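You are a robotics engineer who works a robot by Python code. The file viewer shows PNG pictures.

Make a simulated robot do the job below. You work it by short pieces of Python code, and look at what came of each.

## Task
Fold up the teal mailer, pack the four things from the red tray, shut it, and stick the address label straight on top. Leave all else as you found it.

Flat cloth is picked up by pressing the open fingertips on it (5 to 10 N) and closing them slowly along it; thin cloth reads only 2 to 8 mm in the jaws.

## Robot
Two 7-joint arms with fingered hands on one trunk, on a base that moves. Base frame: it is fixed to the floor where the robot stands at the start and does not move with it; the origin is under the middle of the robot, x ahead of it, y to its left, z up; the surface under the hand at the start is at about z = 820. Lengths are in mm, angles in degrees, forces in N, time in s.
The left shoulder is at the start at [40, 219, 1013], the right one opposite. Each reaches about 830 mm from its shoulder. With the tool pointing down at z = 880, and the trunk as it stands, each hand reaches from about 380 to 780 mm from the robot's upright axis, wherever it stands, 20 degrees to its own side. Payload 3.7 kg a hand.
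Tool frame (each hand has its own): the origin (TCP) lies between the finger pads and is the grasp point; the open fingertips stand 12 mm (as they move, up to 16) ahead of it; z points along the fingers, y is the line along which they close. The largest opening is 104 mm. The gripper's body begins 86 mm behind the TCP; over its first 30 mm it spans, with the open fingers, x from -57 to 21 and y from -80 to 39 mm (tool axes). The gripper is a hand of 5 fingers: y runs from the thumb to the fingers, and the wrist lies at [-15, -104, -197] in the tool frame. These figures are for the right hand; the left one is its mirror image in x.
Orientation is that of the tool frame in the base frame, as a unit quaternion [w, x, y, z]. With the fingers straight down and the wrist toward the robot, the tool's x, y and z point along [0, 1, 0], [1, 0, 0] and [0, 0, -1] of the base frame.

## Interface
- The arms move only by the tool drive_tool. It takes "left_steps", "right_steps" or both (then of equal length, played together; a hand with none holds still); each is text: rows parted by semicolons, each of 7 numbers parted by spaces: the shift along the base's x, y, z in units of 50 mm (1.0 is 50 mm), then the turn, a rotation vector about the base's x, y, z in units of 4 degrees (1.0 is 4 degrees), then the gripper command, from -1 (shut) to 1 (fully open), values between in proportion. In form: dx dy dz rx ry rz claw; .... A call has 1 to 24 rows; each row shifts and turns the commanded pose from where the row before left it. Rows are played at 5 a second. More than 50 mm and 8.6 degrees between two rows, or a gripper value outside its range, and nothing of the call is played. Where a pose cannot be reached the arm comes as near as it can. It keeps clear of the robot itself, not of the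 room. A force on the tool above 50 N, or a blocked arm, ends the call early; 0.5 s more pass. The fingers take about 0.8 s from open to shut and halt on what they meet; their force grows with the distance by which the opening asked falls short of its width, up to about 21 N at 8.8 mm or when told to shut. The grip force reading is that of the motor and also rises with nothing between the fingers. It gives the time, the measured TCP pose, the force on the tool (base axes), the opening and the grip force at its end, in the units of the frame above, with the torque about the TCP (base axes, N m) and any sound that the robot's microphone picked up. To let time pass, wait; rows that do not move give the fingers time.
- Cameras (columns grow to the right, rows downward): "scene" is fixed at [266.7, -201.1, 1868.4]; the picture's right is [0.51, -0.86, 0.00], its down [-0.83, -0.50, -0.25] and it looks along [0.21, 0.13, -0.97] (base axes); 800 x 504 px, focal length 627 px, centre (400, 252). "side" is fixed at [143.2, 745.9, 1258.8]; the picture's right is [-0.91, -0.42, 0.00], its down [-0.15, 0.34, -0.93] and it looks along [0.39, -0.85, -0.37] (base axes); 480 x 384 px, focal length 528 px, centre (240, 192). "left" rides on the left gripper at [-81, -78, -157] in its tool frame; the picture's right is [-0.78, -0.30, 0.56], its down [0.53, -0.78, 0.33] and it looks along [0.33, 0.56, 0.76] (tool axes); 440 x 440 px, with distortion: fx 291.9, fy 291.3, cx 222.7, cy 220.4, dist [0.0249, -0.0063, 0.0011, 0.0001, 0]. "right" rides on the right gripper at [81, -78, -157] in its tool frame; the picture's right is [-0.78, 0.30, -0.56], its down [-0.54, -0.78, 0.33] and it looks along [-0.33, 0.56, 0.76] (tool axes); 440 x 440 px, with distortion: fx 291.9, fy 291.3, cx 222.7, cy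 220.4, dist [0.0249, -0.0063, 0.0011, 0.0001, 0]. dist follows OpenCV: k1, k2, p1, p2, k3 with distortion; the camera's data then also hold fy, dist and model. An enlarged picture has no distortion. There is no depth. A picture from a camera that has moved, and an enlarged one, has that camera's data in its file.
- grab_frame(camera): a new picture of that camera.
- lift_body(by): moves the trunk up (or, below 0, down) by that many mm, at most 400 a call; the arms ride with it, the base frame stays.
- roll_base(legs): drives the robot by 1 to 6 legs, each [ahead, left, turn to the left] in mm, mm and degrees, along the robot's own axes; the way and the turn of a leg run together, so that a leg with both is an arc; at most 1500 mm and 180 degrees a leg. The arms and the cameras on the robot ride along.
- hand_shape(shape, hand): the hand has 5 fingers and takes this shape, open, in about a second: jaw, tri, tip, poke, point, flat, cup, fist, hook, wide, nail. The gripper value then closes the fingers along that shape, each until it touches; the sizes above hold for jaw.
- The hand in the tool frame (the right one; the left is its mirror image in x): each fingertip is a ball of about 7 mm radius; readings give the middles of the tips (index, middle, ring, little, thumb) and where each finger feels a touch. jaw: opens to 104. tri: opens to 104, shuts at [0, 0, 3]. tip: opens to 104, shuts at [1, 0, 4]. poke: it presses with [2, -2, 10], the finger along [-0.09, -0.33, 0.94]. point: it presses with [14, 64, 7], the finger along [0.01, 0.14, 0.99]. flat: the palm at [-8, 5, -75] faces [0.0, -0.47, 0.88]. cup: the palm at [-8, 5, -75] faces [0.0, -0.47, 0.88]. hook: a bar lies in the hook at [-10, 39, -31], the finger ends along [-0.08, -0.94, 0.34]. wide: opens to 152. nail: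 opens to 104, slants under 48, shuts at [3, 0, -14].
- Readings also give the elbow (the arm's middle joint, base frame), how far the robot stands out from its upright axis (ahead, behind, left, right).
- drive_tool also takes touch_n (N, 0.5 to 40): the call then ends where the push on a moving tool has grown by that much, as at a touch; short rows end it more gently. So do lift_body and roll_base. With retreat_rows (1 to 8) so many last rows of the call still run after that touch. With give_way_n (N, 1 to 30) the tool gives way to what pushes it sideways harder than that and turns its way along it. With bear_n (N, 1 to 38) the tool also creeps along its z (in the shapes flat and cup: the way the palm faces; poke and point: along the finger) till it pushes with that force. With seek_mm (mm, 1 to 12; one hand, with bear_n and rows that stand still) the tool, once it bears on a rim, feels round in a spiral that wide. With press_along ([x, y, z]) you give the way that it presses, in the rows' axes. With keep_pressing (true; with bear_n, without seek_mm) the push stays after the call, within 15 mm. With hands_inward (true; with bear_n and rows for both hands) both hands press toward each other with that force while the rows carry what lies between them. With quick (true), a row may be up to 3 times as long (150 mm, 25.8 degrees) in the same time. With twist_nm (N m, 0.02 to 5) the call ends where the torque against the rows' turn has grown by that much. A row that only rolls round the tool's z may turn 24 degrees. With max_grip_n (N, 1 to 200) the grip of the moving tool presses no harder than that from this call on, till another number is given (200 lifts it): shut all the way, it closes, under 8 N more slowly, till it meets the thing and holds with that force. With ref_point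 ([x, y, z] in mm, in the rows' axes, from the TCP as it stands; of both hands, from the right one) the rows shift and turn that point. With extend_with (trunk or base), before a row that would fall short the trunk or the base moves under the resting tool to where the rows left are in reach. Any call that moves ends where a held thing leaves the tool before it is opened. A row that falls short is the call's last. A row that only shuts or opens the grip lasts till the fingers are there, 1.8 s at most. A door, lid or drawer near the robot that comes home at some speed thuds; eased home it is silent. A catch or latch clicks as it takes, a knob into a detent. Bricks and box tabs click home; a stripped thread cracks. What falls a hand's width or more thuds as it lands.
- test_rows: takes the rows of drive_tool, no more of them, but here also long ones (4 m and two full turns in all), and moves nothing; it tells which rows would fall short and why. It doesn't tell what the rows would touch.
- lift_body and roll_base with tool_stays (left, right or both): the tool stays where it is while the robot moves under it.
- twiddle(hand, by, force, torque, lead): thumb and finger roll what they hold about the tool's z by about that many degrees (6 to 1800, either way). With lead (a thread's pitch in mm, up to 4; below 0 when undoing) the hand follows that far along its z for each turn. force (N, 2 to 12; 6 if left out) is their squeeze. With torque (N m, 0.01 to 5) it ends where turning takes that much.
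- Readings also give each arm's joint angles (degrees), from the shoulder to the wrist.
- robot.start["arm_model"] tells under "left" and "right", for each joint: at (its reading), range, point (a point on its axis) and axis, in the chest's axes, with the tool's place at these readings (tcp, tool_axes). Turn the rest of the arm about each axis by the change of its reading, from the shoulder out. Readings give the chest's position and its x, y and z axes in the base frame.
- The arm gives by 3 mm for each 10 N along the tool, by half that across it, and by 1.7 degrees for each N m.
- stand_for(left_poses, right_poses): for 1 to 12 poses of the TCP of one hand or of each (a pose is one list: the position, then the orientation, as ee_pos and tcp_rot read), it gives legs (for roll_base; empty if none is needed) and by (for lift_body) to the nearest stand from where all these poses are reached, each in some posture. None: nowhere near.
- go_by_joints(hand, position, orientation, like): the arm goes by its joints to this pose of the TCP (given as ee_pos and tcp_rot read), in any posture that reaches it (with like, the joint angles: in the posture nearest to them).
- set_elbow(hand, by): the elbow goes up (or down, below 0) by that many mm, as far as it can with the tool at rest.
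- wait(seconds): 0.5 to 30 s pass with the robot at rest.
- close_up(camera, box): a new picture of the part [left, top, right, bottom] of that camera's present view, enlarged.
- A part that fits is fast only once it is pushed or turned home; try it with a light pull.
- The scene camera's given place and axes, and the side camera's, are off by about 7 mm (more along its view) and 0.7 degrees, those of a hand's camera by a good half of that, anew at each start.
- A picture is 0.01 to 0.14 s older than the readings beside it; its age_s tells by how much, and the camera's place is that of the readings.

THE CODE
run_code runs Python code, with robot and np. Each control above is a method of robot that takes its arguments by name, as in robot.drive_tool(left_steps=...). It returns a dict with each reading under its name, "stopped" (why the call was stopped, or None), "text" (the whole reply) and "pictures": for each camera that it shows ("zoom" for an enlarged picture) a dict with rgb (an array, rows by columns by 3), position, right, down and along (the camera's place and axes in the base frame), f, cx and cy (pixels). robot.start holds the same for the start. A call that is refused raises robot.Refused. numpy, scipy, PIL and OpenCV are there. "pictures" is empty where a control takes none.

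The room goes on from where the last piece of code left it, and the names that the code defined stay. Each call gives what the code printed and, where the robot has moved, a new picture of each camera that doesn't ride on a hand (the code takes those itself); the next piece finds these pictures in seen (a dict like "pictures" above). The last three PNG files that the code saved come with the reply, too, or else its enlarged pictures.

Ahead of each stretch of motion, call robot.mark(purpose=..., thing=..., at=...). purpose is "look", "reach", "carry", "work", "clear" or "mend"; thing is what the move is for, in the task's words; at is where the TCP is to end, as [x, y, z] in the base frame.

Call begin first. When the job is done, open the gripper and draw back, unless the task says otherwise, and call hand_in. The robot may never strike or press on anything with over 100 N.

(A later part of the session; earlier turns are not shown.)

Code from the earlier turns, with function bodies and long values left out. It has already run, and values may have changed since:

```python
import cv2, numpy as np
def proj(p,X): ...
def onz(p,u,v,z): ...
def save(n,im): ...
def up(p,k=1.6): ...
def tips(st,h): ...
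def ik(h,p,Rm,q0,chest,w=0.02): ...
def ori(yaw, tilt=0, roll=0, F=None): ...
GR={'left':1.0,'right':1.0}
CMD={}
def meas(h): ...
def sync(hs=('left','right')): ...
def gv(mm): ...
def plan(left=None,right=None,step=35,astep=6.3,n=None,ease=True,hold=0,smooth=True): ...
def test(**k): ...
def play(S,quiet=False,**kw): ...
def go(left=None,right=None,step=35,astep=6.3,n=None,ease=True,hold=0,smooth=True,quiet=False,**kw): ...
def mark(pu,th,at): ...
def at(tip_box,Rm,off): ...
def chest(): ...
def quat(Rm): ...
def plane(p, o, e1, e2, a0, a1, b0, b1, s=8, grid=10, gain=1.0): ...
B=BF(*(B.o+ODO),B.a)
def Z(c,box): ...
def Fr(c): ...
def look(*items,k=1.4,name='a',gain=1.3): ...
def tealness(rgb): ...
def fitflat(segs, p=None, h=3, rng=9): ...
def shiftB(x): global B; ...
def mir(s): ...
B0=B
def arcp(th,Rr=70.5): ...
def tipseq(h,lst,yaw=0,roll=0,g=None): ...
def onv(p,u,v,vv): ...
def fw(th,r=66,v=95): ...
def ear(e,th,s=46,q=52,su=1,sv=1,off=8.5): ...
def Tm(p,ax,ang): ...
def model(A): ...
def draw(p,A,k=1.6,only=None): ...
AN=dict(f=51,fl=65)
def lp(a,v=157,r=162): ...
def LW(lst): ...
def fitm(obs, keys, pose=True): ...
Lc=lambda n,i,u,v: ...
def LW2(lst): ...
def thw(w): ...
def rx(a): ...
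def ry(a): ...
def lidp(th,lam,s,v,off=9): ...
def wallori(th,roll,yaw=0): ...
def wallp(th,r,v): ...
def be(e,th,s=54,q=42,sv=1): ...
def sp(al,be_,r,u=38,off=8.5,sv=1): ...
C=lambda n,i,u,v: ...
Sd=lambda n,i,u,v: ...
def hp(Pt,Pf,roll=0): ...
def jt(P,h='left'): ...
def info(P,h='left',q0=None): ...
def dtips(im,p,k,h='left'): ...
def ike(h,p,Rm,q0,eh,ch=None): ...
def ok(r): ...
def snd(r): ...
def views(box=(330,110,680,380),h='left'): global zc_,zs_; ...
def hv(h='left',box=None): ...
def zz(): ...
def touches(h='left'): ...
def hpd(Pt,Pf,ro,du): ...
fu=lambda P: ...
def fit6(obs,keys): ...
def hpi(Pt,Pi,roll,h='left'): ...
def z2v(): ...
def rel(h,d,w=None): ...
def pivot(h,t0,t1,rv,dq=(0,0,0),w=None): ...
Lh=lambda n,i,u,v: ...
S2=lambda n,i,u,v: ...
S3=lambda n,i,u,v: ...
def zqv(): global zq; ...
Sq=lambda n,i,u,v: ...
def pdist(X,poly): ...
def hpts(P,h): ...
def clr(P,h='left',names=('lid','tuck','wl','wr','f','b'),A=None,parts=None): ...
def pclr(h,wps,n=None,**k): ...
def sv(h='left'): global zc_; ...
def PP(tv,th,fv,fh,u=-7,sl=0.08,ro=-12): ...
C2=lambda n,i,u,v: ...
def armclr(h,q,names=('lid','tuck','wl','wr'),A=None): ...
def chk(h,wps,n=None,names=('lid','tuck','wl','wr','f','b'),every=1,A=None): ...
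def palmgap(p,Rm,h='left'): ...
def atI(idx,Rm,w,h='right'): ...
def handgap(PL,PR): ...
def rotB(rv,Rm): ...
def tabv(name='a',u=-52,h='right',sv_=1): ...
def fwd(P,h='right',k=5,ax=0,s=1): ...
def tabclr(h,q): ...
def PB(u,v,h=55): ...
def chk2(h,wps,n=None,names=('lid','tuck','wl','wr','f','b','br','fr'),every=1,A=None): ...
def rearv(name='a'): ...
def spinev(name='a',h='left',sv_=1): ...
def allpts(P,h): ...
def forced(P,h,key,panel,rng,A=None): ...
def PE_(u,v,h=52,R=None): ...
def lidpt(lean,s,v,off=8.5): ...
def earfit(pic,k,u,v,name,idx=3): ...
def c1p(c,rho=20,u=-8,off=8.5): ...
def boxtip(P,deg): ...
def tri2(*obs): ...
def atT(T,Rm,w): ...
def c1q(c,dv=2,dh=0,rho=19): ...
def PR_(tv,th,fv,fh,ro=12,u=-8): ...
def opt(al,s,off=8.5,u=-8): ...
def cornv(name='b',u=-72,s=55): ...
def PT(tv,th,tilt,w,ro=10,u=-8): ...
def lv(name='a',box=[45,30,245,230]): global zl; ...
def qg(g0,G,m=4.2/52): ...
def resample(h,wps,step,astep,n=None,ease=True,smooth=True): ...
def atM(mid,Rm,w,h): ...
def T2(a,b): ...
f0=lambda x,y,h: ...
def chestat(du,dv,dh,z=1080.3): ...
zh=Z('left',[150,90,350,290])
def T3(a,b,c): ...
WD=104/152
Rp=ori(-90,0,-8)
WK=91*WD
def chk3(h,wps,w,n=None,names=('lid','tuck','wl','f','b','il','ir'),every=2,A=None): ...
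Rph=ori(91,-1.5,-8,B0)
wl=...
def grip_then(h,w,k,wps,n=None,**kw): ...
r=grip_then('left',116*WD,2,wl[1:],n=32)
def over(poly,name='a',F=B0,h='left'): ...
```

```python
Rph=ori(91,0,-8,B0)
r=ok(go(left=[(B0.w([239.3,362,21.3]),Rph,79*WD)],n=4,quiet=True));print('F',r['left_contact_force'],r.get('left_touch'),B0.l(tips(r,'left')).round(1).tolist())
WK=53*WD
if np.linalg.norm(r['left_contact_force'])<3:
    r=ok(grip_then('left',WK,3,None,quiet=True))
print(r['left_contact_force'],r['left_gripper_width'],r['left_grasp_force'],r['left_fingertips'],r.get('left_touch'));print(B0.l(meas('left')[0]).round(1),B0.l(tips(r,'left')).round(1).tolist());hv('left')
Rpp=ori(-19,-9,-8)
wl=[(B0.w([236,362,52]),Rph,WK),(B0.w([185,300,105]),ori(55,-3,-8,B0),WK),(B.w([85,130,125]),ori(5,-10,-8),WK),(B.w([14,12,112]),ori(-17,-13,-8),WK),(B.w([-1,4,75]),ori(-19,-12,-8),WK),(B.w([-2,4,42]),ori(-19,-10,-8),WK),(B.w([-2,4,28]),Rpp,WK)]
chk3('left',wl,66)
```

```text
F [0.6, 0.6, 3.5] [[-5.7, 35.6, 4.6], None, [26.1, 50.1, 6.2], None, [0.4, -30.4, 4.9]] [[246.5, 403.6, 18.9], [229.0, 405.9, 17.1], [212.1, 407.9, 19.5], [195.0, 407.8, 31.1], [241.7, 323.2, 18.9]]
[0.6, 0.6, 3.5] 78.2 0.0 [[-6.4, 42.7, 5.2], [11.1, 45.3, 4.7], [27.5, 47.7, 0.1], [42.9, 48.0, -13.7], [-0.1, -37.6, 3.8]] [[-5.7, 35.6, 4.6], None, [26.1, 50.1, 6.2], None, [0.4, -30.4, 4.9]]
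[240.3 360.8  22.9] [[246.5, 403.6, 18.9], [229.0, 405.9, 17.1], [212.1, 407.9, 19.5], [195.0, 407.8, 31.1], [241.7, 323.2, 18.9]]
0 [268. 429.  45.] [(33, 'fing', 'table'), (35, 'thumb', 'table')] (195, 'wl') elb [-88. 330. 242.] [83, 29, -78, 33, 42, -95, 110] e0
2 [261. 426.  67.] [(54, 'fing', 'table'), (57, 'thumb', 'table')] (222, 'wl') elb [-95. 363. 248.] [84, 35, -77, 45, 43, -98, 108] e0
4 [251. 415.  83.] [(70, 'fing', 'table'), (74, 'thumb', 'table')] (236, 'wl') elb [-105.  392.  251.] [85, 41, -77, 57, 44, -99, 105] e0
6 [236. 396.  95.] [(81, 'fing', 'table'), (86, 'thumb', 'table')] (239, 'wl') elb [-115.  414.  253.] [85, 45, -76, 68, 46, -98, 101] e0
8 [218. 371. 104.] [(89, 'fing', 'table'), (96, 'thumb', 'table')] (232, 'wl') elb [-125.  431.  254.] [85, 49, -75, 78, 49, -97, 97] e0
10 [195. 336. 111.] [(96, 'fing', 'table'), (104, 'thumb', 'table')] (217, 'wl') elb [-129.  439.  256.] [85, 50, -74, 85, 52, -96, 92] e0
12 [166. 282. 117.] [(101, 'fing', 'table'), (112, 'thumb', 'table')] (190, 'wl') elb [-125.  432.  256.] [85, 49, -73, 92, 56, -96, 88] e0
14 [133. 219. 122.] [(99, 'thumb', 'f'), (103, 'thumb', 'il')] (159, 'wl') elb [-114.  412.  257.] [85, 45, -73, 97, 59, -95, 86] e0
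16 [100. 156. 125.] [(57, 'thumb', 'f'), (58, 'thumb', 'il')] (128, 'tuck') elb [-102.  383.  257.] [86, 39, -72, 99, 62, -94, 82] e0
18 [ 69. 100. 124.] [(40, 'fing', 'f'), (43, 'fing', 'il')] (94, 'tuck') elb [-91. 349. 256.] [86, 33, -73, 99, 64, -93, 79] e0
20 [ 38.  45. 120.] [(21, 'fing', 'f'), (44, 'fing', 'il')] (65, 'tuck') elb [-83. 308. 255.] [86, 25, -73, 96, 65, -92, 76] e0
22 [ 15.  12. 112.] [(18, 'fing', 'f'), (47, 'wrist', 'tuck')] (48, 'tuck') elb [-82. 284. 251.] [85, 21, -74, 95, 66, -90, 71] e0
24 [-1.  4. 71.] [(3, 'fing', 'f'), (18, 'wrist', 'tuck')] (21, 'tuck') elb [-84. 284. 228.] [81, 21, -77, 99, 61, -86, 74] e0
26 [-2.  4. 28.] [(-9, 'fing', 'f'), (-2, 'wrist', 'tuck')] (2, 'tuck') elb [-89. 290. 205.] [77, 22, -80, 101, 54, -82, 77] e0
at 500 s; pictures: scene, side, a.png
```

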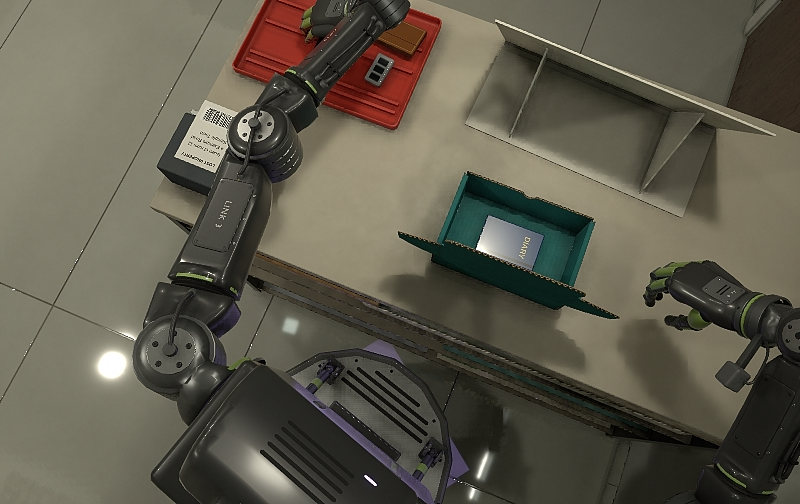

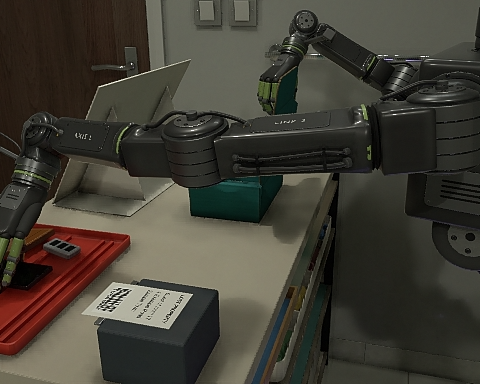

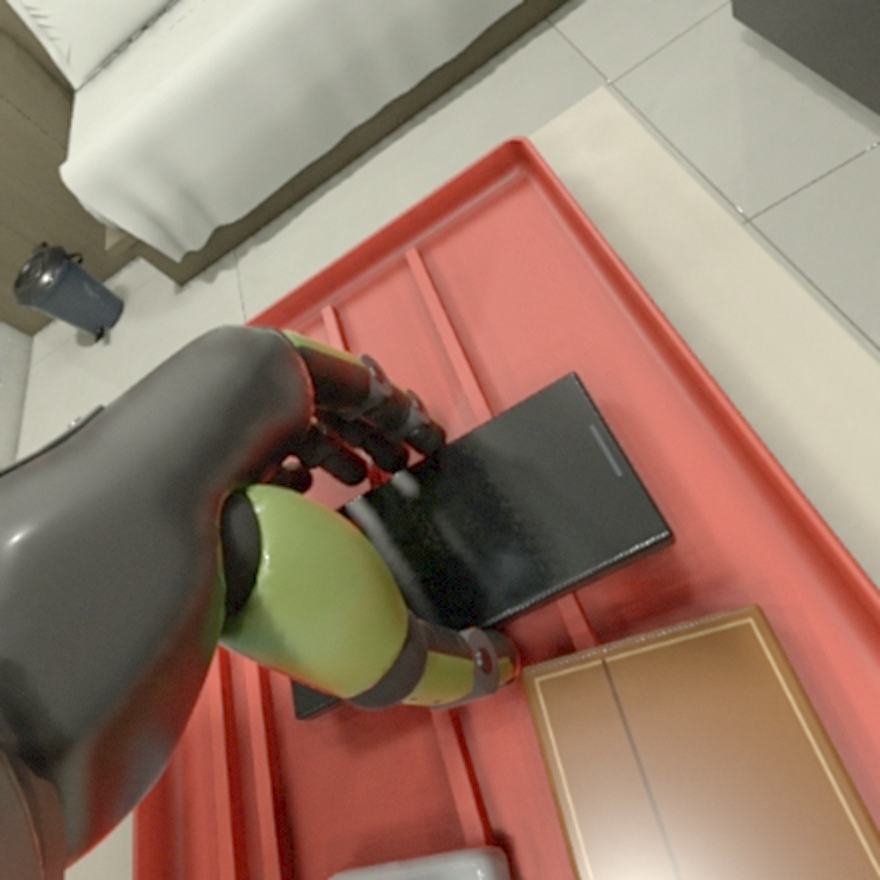

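```python
GR['left']=gv(WK)
r=ok(go(left=[(B0.w([239.3,362.5,22]),Rph,WK)],n=3,ease=False,quiet=True))
print(r['left_contact_force'],r['left_gripper_width'],r['left_grasp_force'],r['left_fingertips'],r.get('left_touch'));print(B0.l(meas('left')[0]).round(1),B0.l(tips(r,'left')).round(1).tolist());hv('left')
wl=[(B0.w([236,362,52]),Rph,WK),(B0.w([185,300,105]),ori(55,-3,-8,B0),WK),(B.w([85,130,128]),ori(10,-11,-8),WK),(B.w([8,8,118]),ori(-8,-15,-8),WK),(B.w([-8,0,85]),ori(-10,-15,-8),WK),(B.w([-9,0,48]),ori(-10,-14,-8),WK),(B.w([-8,0,34]),ori(-10,-9,-8),WK)]
for P in wl[3:]:
    q,e_,pts=ik('left',P[0],P[1],np.array([80,21,-83,100,55,-81,79.]),chest());hh=hpts((P[0],P[1],66),'left');X,rr=hh['fing']
    print(clr((P[0],P[1],66),'left',names=('lid','tuck','wl','b'),parts=('cam','wrist','strut','thumb','palm')),armclr('left',q)[0],[(X[i*4:i*4+4,0]+rr[i*4:i*4+4]).round(0).tolist() for i in range(4)],X[4:8,2].round(0))
```

```text
[-1.4, 0.4, 2.3] 59.1 16.9 [[-5.9, 40.6, 4.3], [11.2, 39.7, 4.1], [27.9, 40.3, 0.0], [43.4, 37.5, -12.2], [-1.0, -34.8, 2.6]] [[-6.2, 36.7, 4.3], [10.6, 36.0, 4.0], [26.7, 40.4, 5.3], None, [-1.1, -30.1, 3.4]]
[239.8 363.6  22.9] [[245.3, 404.3, 19.8], [228.4, 403.1, 17.7], [211.3, 403.3, 19.6], [194.4, 400.1, 29.6], [241.8, 328.8, 20.1]]
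[(42, 'thumb', 'lid'), (44, 'wrist', 'tuck'), (55, 'thumb', 'b')] (43, 'tuck') [[51.0, 65.0, 77.0, 68.0], [53.0, 68.0, 80.0, 71.0], [57.0, 71.0, 83.0, 74.0], [63.0, 77.0, 89.0, 80.0]] [102. 116. 136. 162.]
[(18, 'wrist', 'tuck'), (20, 'thumb', 'lid'), (22, 'thumb', 'b')] (20, 'tuck') [[35.0, 49.0, 61.0, 52.0], [38.0, 52.0, 64.0, 55.0], [41.0, 56.0, 67.0, 59.0], [48.0, 62.0, 74.0, 65.0]] [ 69.  83. 103. 129.]
[(5, 'wrist', 'tuck'), (16, 'thumb', 'b'), (16, 'wrist', 'lid')] (9, 'tuck') [[34.0, 48.0, 59.0, 50.0], [37.0, 51.0, 62.0, 53.0], [41.0, 55.0, 66.0, 57.0], [47.0, 61.0, 72.0, 63.0]] [33. 47. 67. 93.]
[(-16, 'wrist', 'tuck'), (-10, 'wrist', 'lid'), (4, 'cam', 'lid')] (-12, 'tuck') [[36.0, 49.0, 59.0, 47.0], [39.0, 52.0, 61.0, 50.0], [42.0, 55.0, 65.0, 53.0], [47.0, 60.0, 70.0, 59.0]] [22. 38. 58. 83.]
at 501 s; pictures: scene, side, a.png
```

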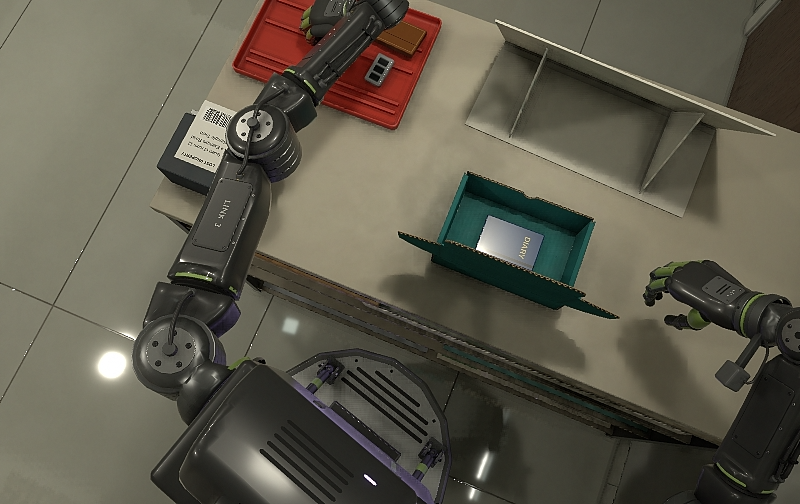

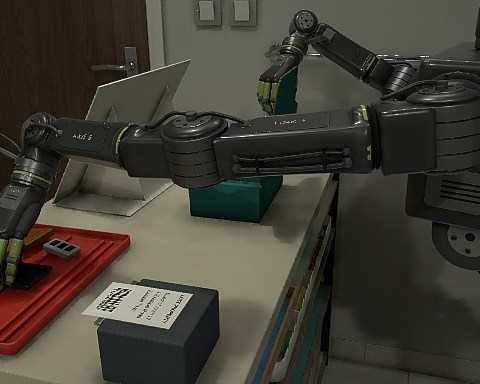

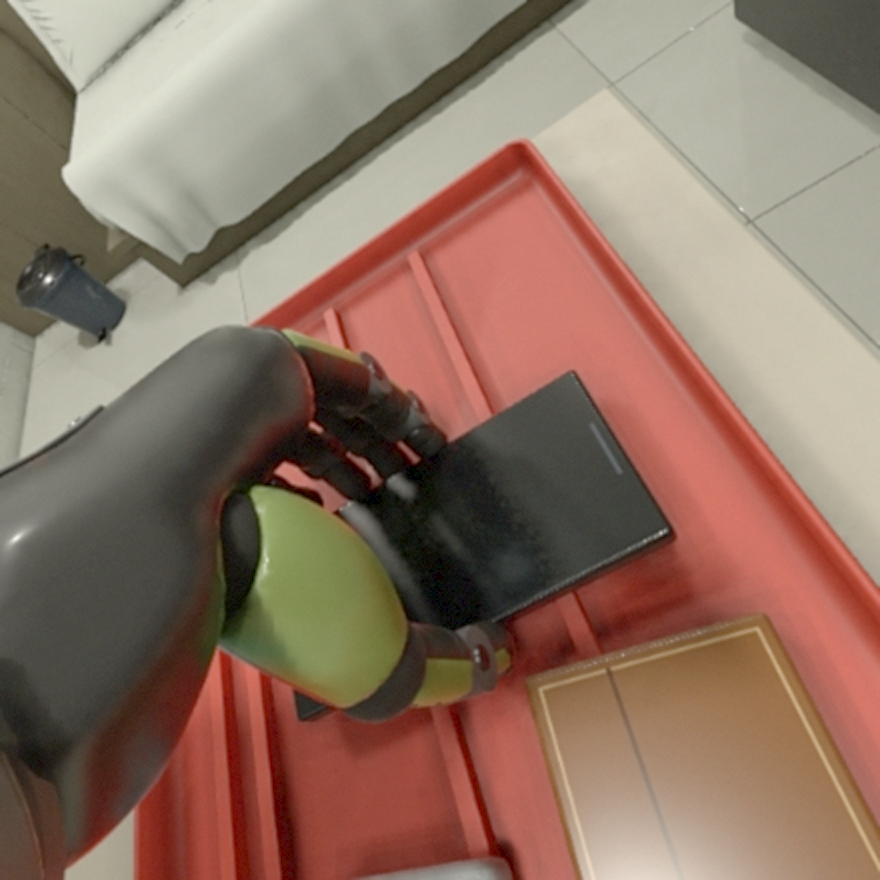

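```python
robot.mark(purpose='carry',thing='phone into the mailer',at=B.w([-8,0,34]).tolist())
r=go(left=wl[:-1],n=28);snd(r)
pl=Fr('left');im=np.clip(255*(draw(pl,AN,2.2,only=['base','f','b','ir','il'])/255.)**.6*1.2,0,255);save('a',im);sv('left')
```

```text
t 508.6 stopped None {'left_touch': [[-5.5, 36.4, 3.7], [11.3, 36.1, 3.8], [27.5, 34.6, 0.8], None, [0.8, -30.2, 2.9]]}
  left tcp [-8.7 -0.1 48.4] err [ 0.3 -0.1  0.4] F [-0.1  0.6 -1.4] w 60.1 gf 17.0 elbow [-55. 345. 223.] q [ 82.  19. -80.  98.  61. -88.  85.]
    tips [[27.2, -14.6, 36.1], [29.8, 2.8, 33.3], [34.0, 19.2, 34.1], [37.3, 36.2, 45.1], [-43.0, 5.1, 54.0]]
sound: []
at 509 s; pictures: scene, side, a.png, c.png
```

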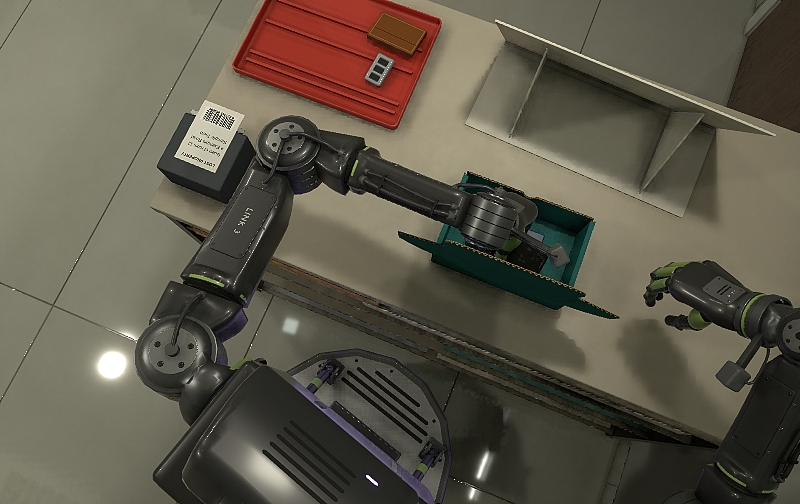

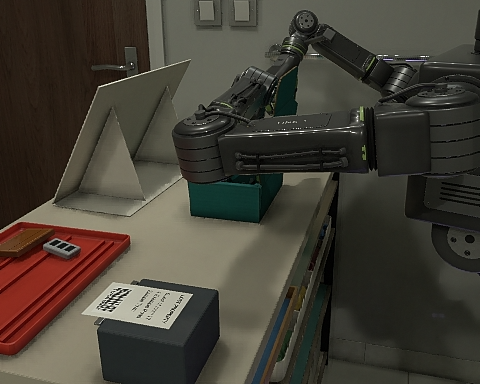

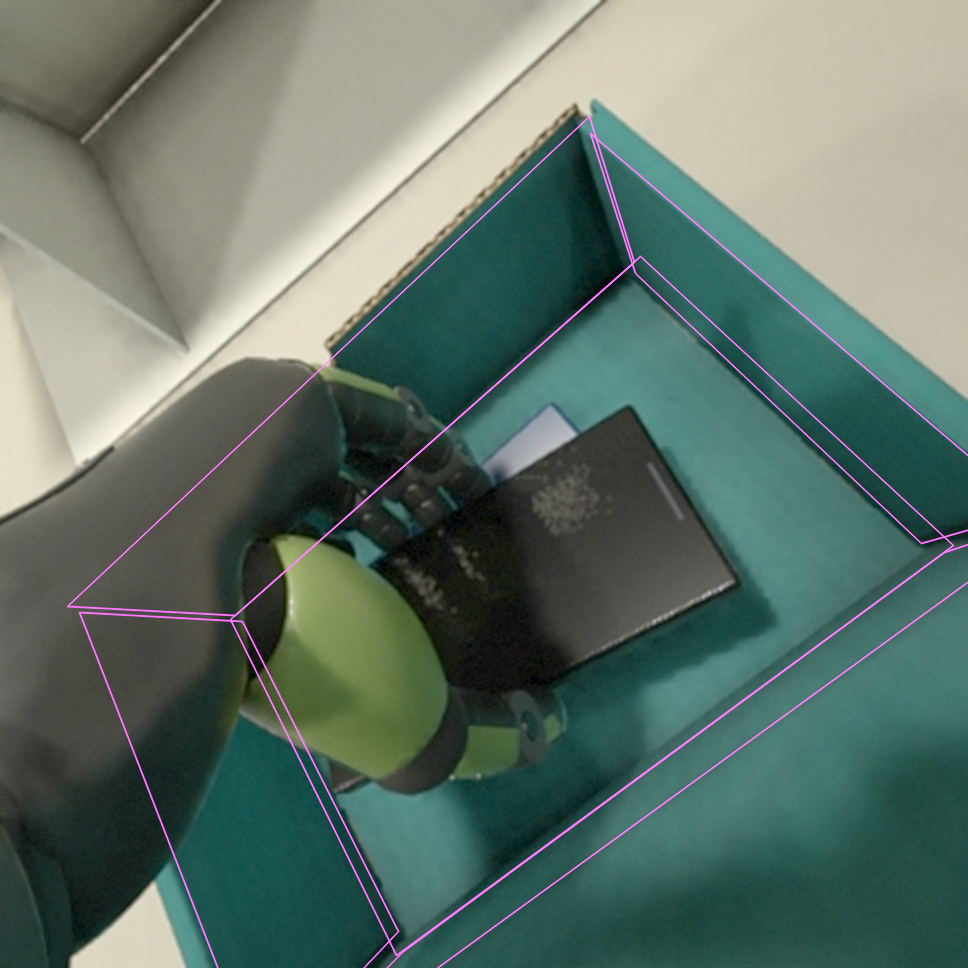

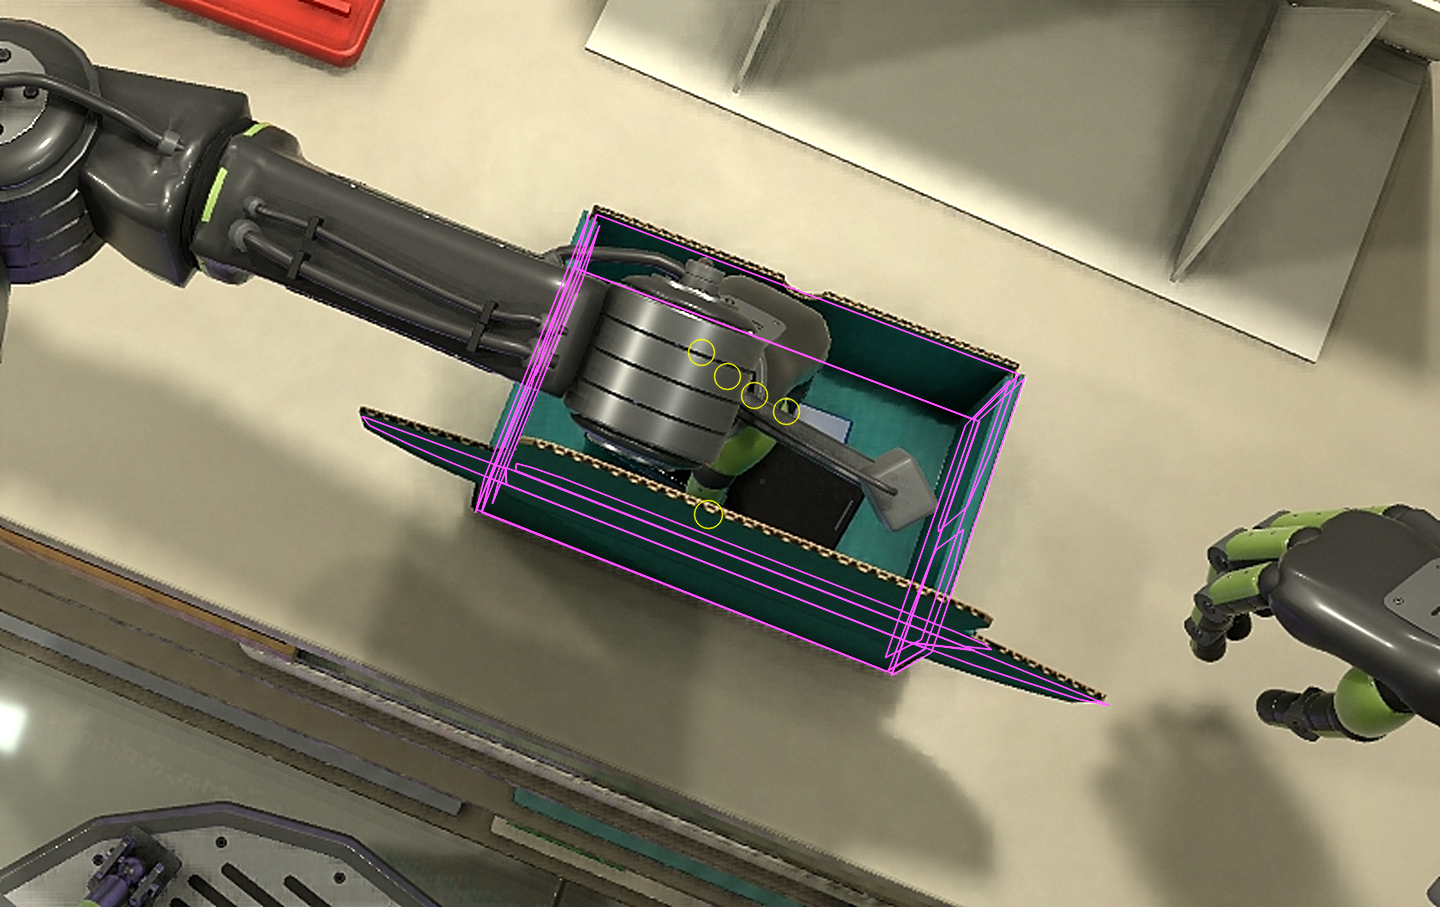

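```python
r=go(left=[(B.w([-6,0,40]),ori(-10,-8.5,-8),WK),(B.w([-5,0,28]),ori(-10,-7.5,-8),WK)],n=7,ease=False,touch_n=2.5);snd(r);touches('left')
pl=Fr('left');im=np.clip(255*(up(pl,2.2)/255.)**.6*1.2,0,255);save('a',im);sv('left')
```

```text
t 510.7 stopped stopped in row 7 (left hand): the force on the tool changed by as much as was asked; the commanded pose now lies on the row's line, as far along as the tool got {'left_touch': [[-5.2, 34.8, 4.1], [10.7, 36.1, 4.1], [27.9, 34.8, 1.2], None, [-0.5, -30.2, 2.6]]}
  left tcp [-5.9  1.  36.2] err [0. 0. 0.] F [ 0.3  0.9 -0.4] w 60.1 gf 17.2 elbow [-57. 353. 216.] q [ 80.  20. -83. 102.  53. -86.  89.]
    tips [[31.2, -13.5, 28.0], [34.7, 3.1, 25.5], [37.9, 20.4, 25.9], [40.0, 37.5, 37.0], [-41.7, 6.9, 38.4]]
sound: []
touch 0 [ 26.4 -11.2  28.1]
touch 1 [30.4  4.1 25.8]
touch 2 [32.6 21.4 26.4]
touch 4 [-35.7   6.   37.8]
at 511 s; pictures: scene, side, a.png, c.png
```

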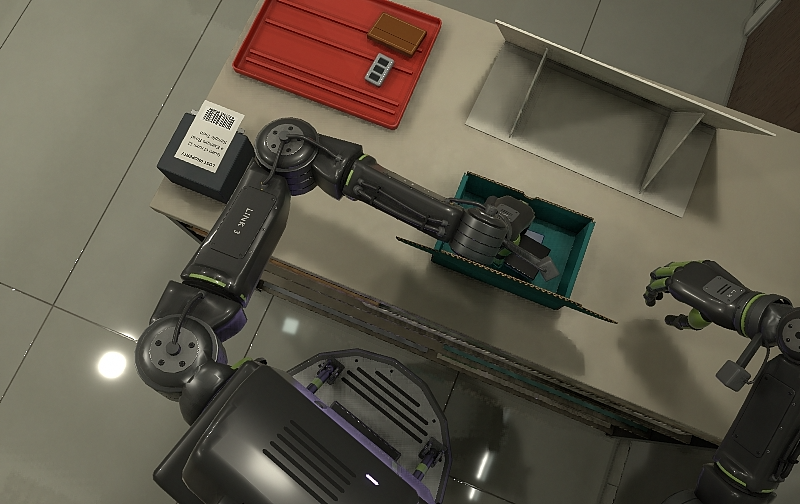

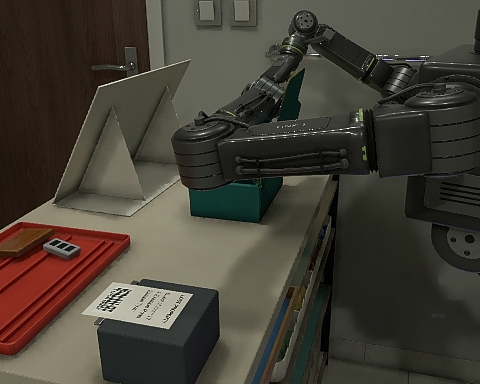

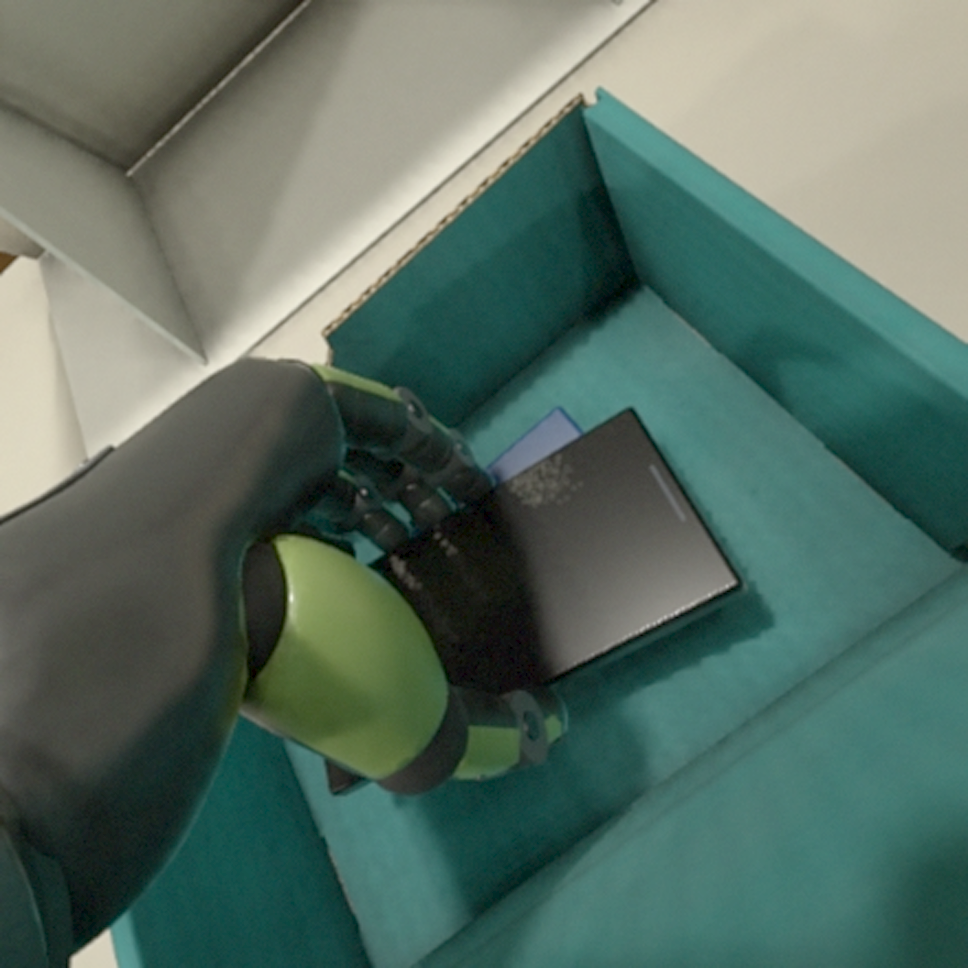

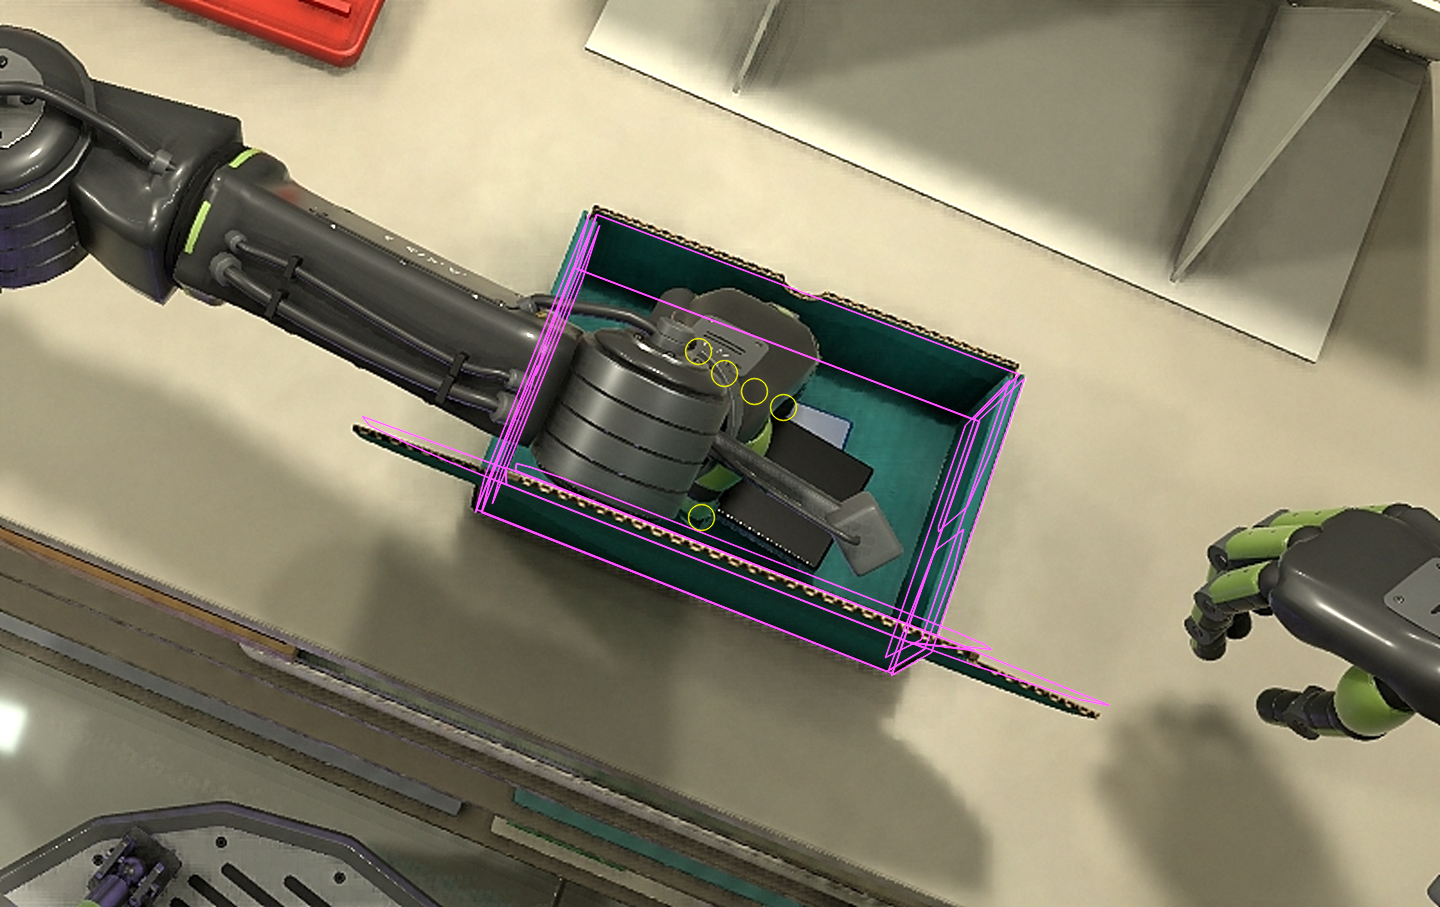

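```python
sync(['left']);GR['left']=gv(WK)
Rw=ori(-4,-7,-5,B0)
wl=[(B.w([-8,0,55]),ori(-10,-14,-8),78*WD),(B.w([-7,2,90]),ori(-10,-15,-8),78*WD),(B.w([15,20,122]),ori(-10,-14,-8),78*WD),(B0.w([130,150,120]),ori(-6,-10,-6,B0),78*WD),(B0.w([255,250,85]),Rw,78*WD),(B0.w([275,260,52]),Rw,78*WD)]
chk3('left',wl,78,n=20,every=3)
robot.mark(purpose='reach',thing='wallet in the red tray',at=B0.w([278,260,23]).tolist())
r=grip_then('left',78*WD,2,wl,n=20);snd(r)
print(B0.l(meas('left')[0]).round(1),B0.l(tips(r,'left')).round(1).tolist())
pl=over([(246.7,223.2,29.2),(254,316.3,27.3),(314.7,310,19),(309,217.5,19)]);sv('right')
zw=Z('left',[150,100,330,280]);save('b',np.clip(up(zw,2.4)*1.6,0,255))
```

```text
0 [-8.  0. 47.] [(-2, 'fing', 'f'), (-2, 'wrist', 'tuck')] (2, 'tuck') elb [-85. 275. 222.] [81, 20, -81, 100, 58, -87, 86] e0
3 [  3.  10. 113.] [(22, 'fing', 'f'), (31, 'thumb', 'lid')] (38, 'tuck') elb [-82. 277. 256.] [87, 20, -75, 96, 68, -92, 80] e0
6 [ 52.  67. 122.] [(29, 'fing', 'f'), (40, 'fing', 'il')] (86, 'tuck') elb [-87. 325. 259.] [87, 29, -74, 95, 68, -90, 72] e0
9 [110. 156. 121.] [(65, 'thumb', 'f'), (66, 'thumb', 'il')] (153, 'wl') elb [-105.  387.  257.] [86, 40, -73, 93, 69, -86, 60] e0
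12 [175. 235. 119.] [(99, 'fing', 'table'), (117, 'thumb', 'table')] (211, 'wl') elb [-118.  414.  256.] [86, 46, -72, 82, 70, -81, 45] e0
15 [246. 292. 103.] [(85, 'fing', 'table'), (99, 'thumb', 'table')] (243, 'wl') elb [-111.  400.  254.] [86, 43, -71, 61, 71, -74, 29] e0
18 [294. 321.  73.] [(56, 'fing', 'table'), (69, 'thumb', 'table')] (226, 'wl') elb [-96. 362. 249.] [85, 35, -71, 39, 72, -67, 15] e0
19 [304. 326.  52.] [(35, 'fing', 'table'), (48, 'thumb', 'table')] (210, 'wl') elb [-92. 343. 244.] [84, 32, -70, 31, 73, -64, 10] e0
t 516.9 stopped None {}
  left tcp [303.2 326.2  50.9] err [-1.1  0.2 -1.1] F [-0.5  0.9  0. ] w 80.6 gf 0.1 elbow [-61. 421. 243.] q [ 84.  32. -69.  33.  72. -64.  11.]
    tips [[348.0, 315.6, 42.5], [348.7, 332.8, 40.4], [352.0, 349.2, 42.0], [355.4, 365.4, 55.3], [256.2, 330.5, 53.6]]
sound: []
[273.9 260.2  50.9] [[318.8, 250.2, 42.5], [319.4, 267.4, 40.4], [322.3, 283.9, 42.0], [325.5, 300.1, 55.3], [226.8, 263.8, 53.6]]
at 517 s; pictures: scene, side, a.png, c.png, b.png
```

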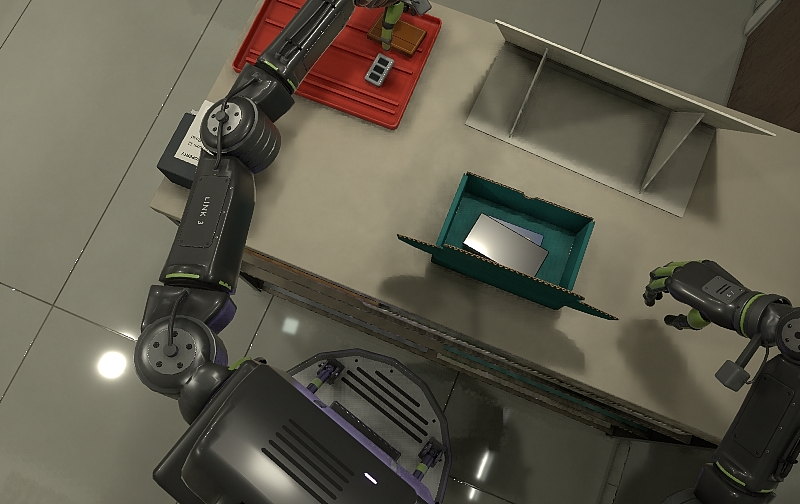

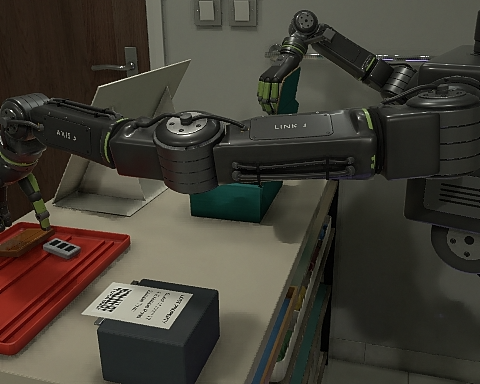

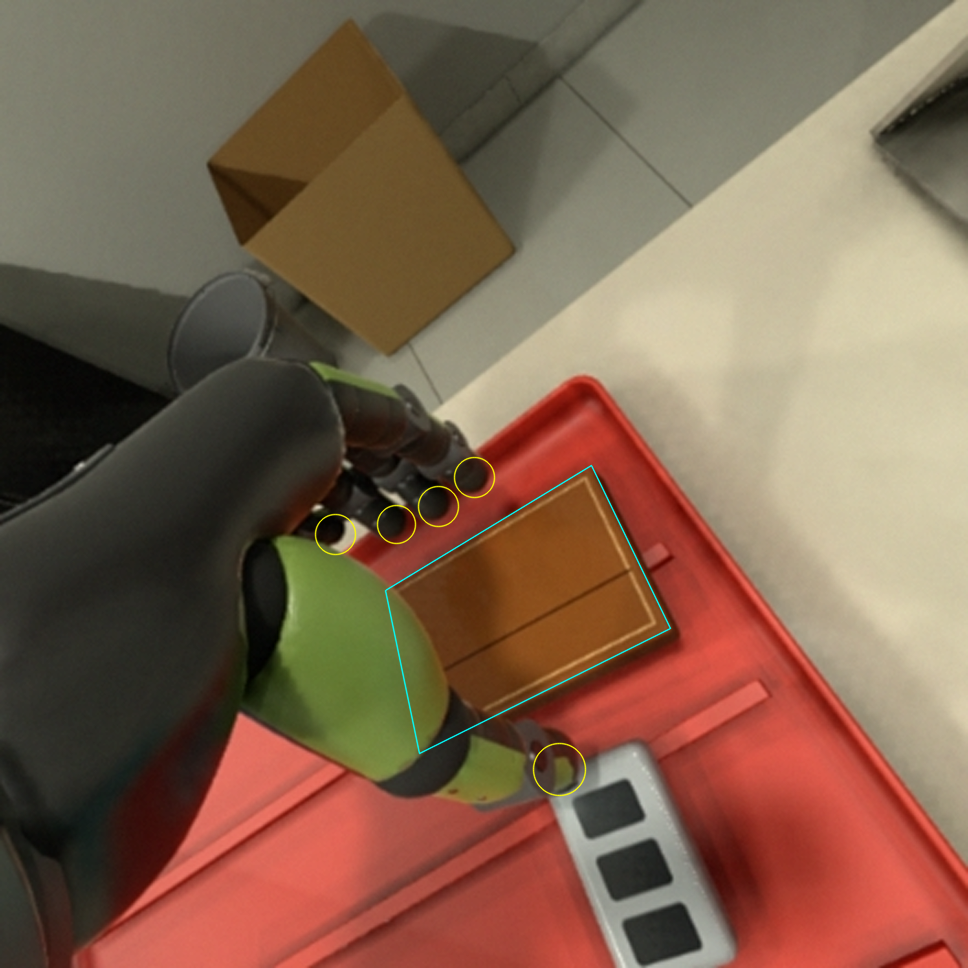

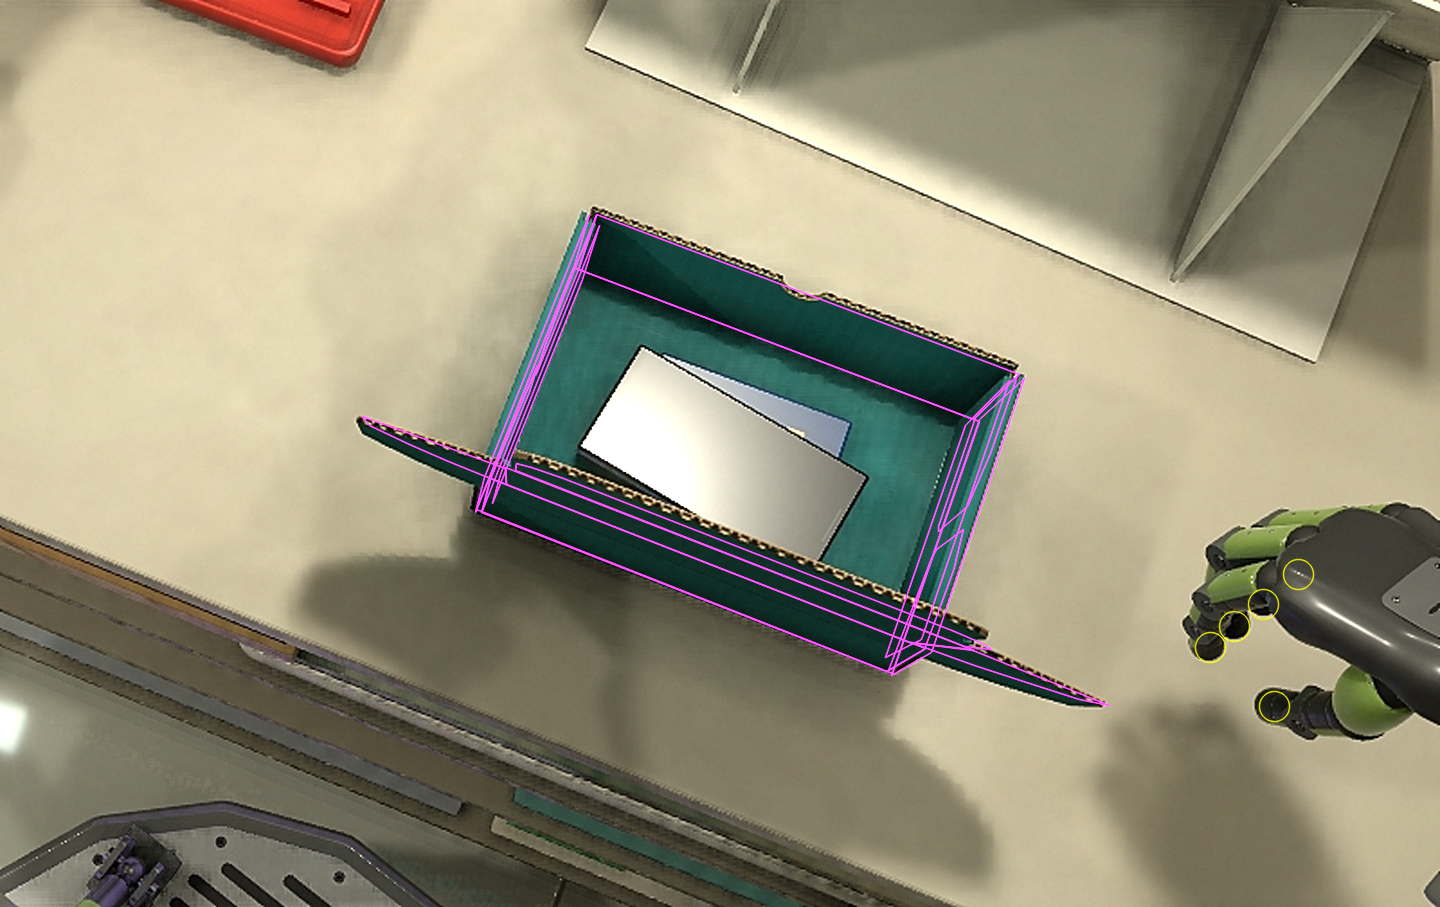

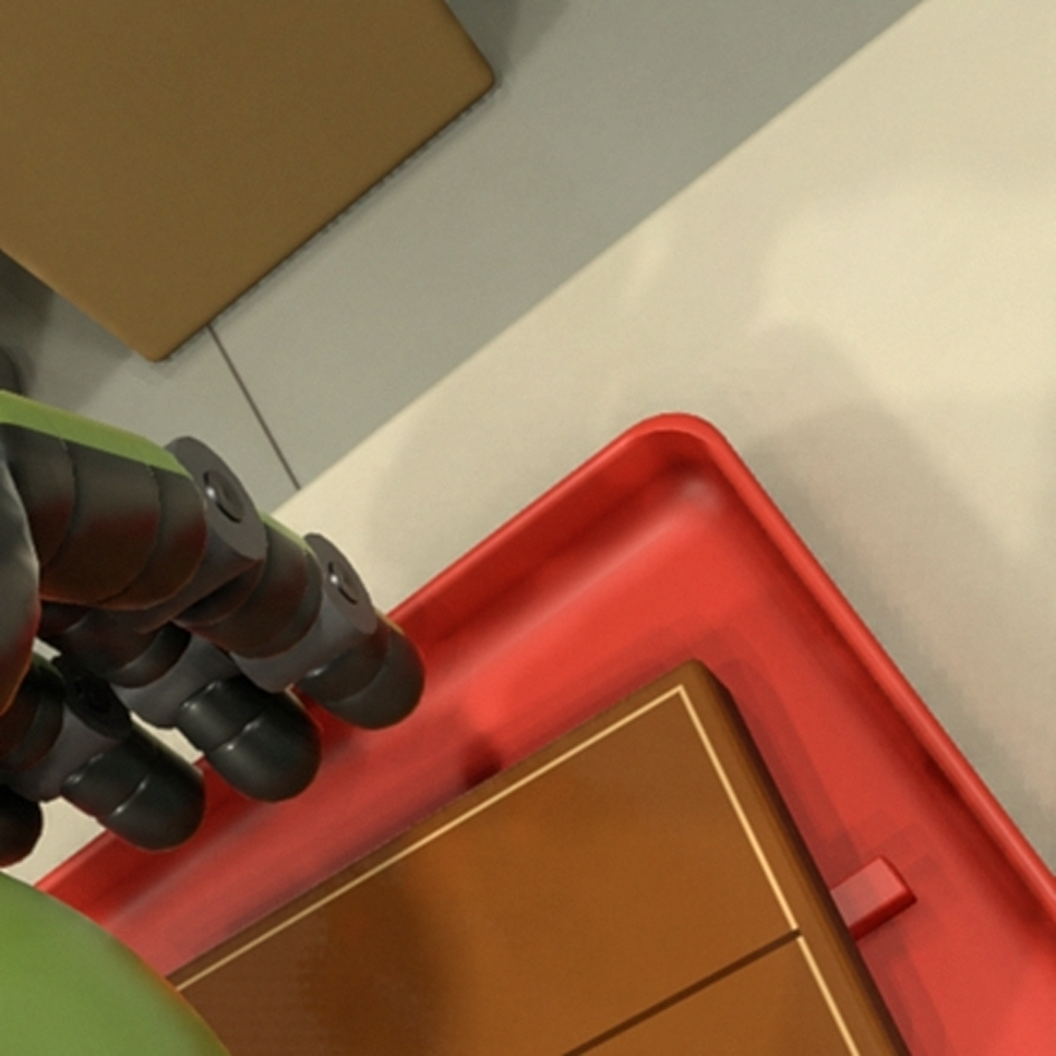

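```python
print('rim',[B0.l(onz(zw,x/2.4,y/2.4,818.3+24)).round(1).tolist() for x,y in((500,545),(60,885))])
GR['left']=gv(68*WD)
r=go(left=[(B0.w([281,259.5,43]),Rw,68*WD)],n=2,ease=False,quiet=True)
print(B0.l(tips(r,'left')).round(1).tolist())
r=go(left=[(B0.w([281,259.5,24]),Rw,68*WD)],n=4,ease=False,quiet=True,touch_n=3)
print(r['stopped'],'F',np.array(r['left_contact_force'])@B0.R,r.get('left_touch'),B0.l(meas('left')[0]).round(1),B0.l(tips(r,'left')).round(1).tolist());hv('left')
```

```text
rim [[337.0, 231.6, 24.0], [334.5, 314.5, 24.0]]
[[321.1, 249.0, 33.0], [321.6, 266.3, 32.3], [323.2, 282.7, 32.7], [328.2, 297.9, 45.4], [239.5, 262.7, 44.4]]
stopped in row 4 (left hand): the force on the tool changed by as much as was asked; the commanded pose now lies on the row's line, as far along as the tool got F [-0.7 -0.4  1.4] [None, [12.3, 54.5, -1.9], None, None, None] [281.7 260.5  27.5] [[320.9, 251.3, 19.4], [321.7, 268.4, 17.4], [324.6, 284.5, 18.6], [329.5, 299.8, 31.3], [240.2, 263.2, 29.6]]
at 519 s; pictures: scene, side, a.png
```

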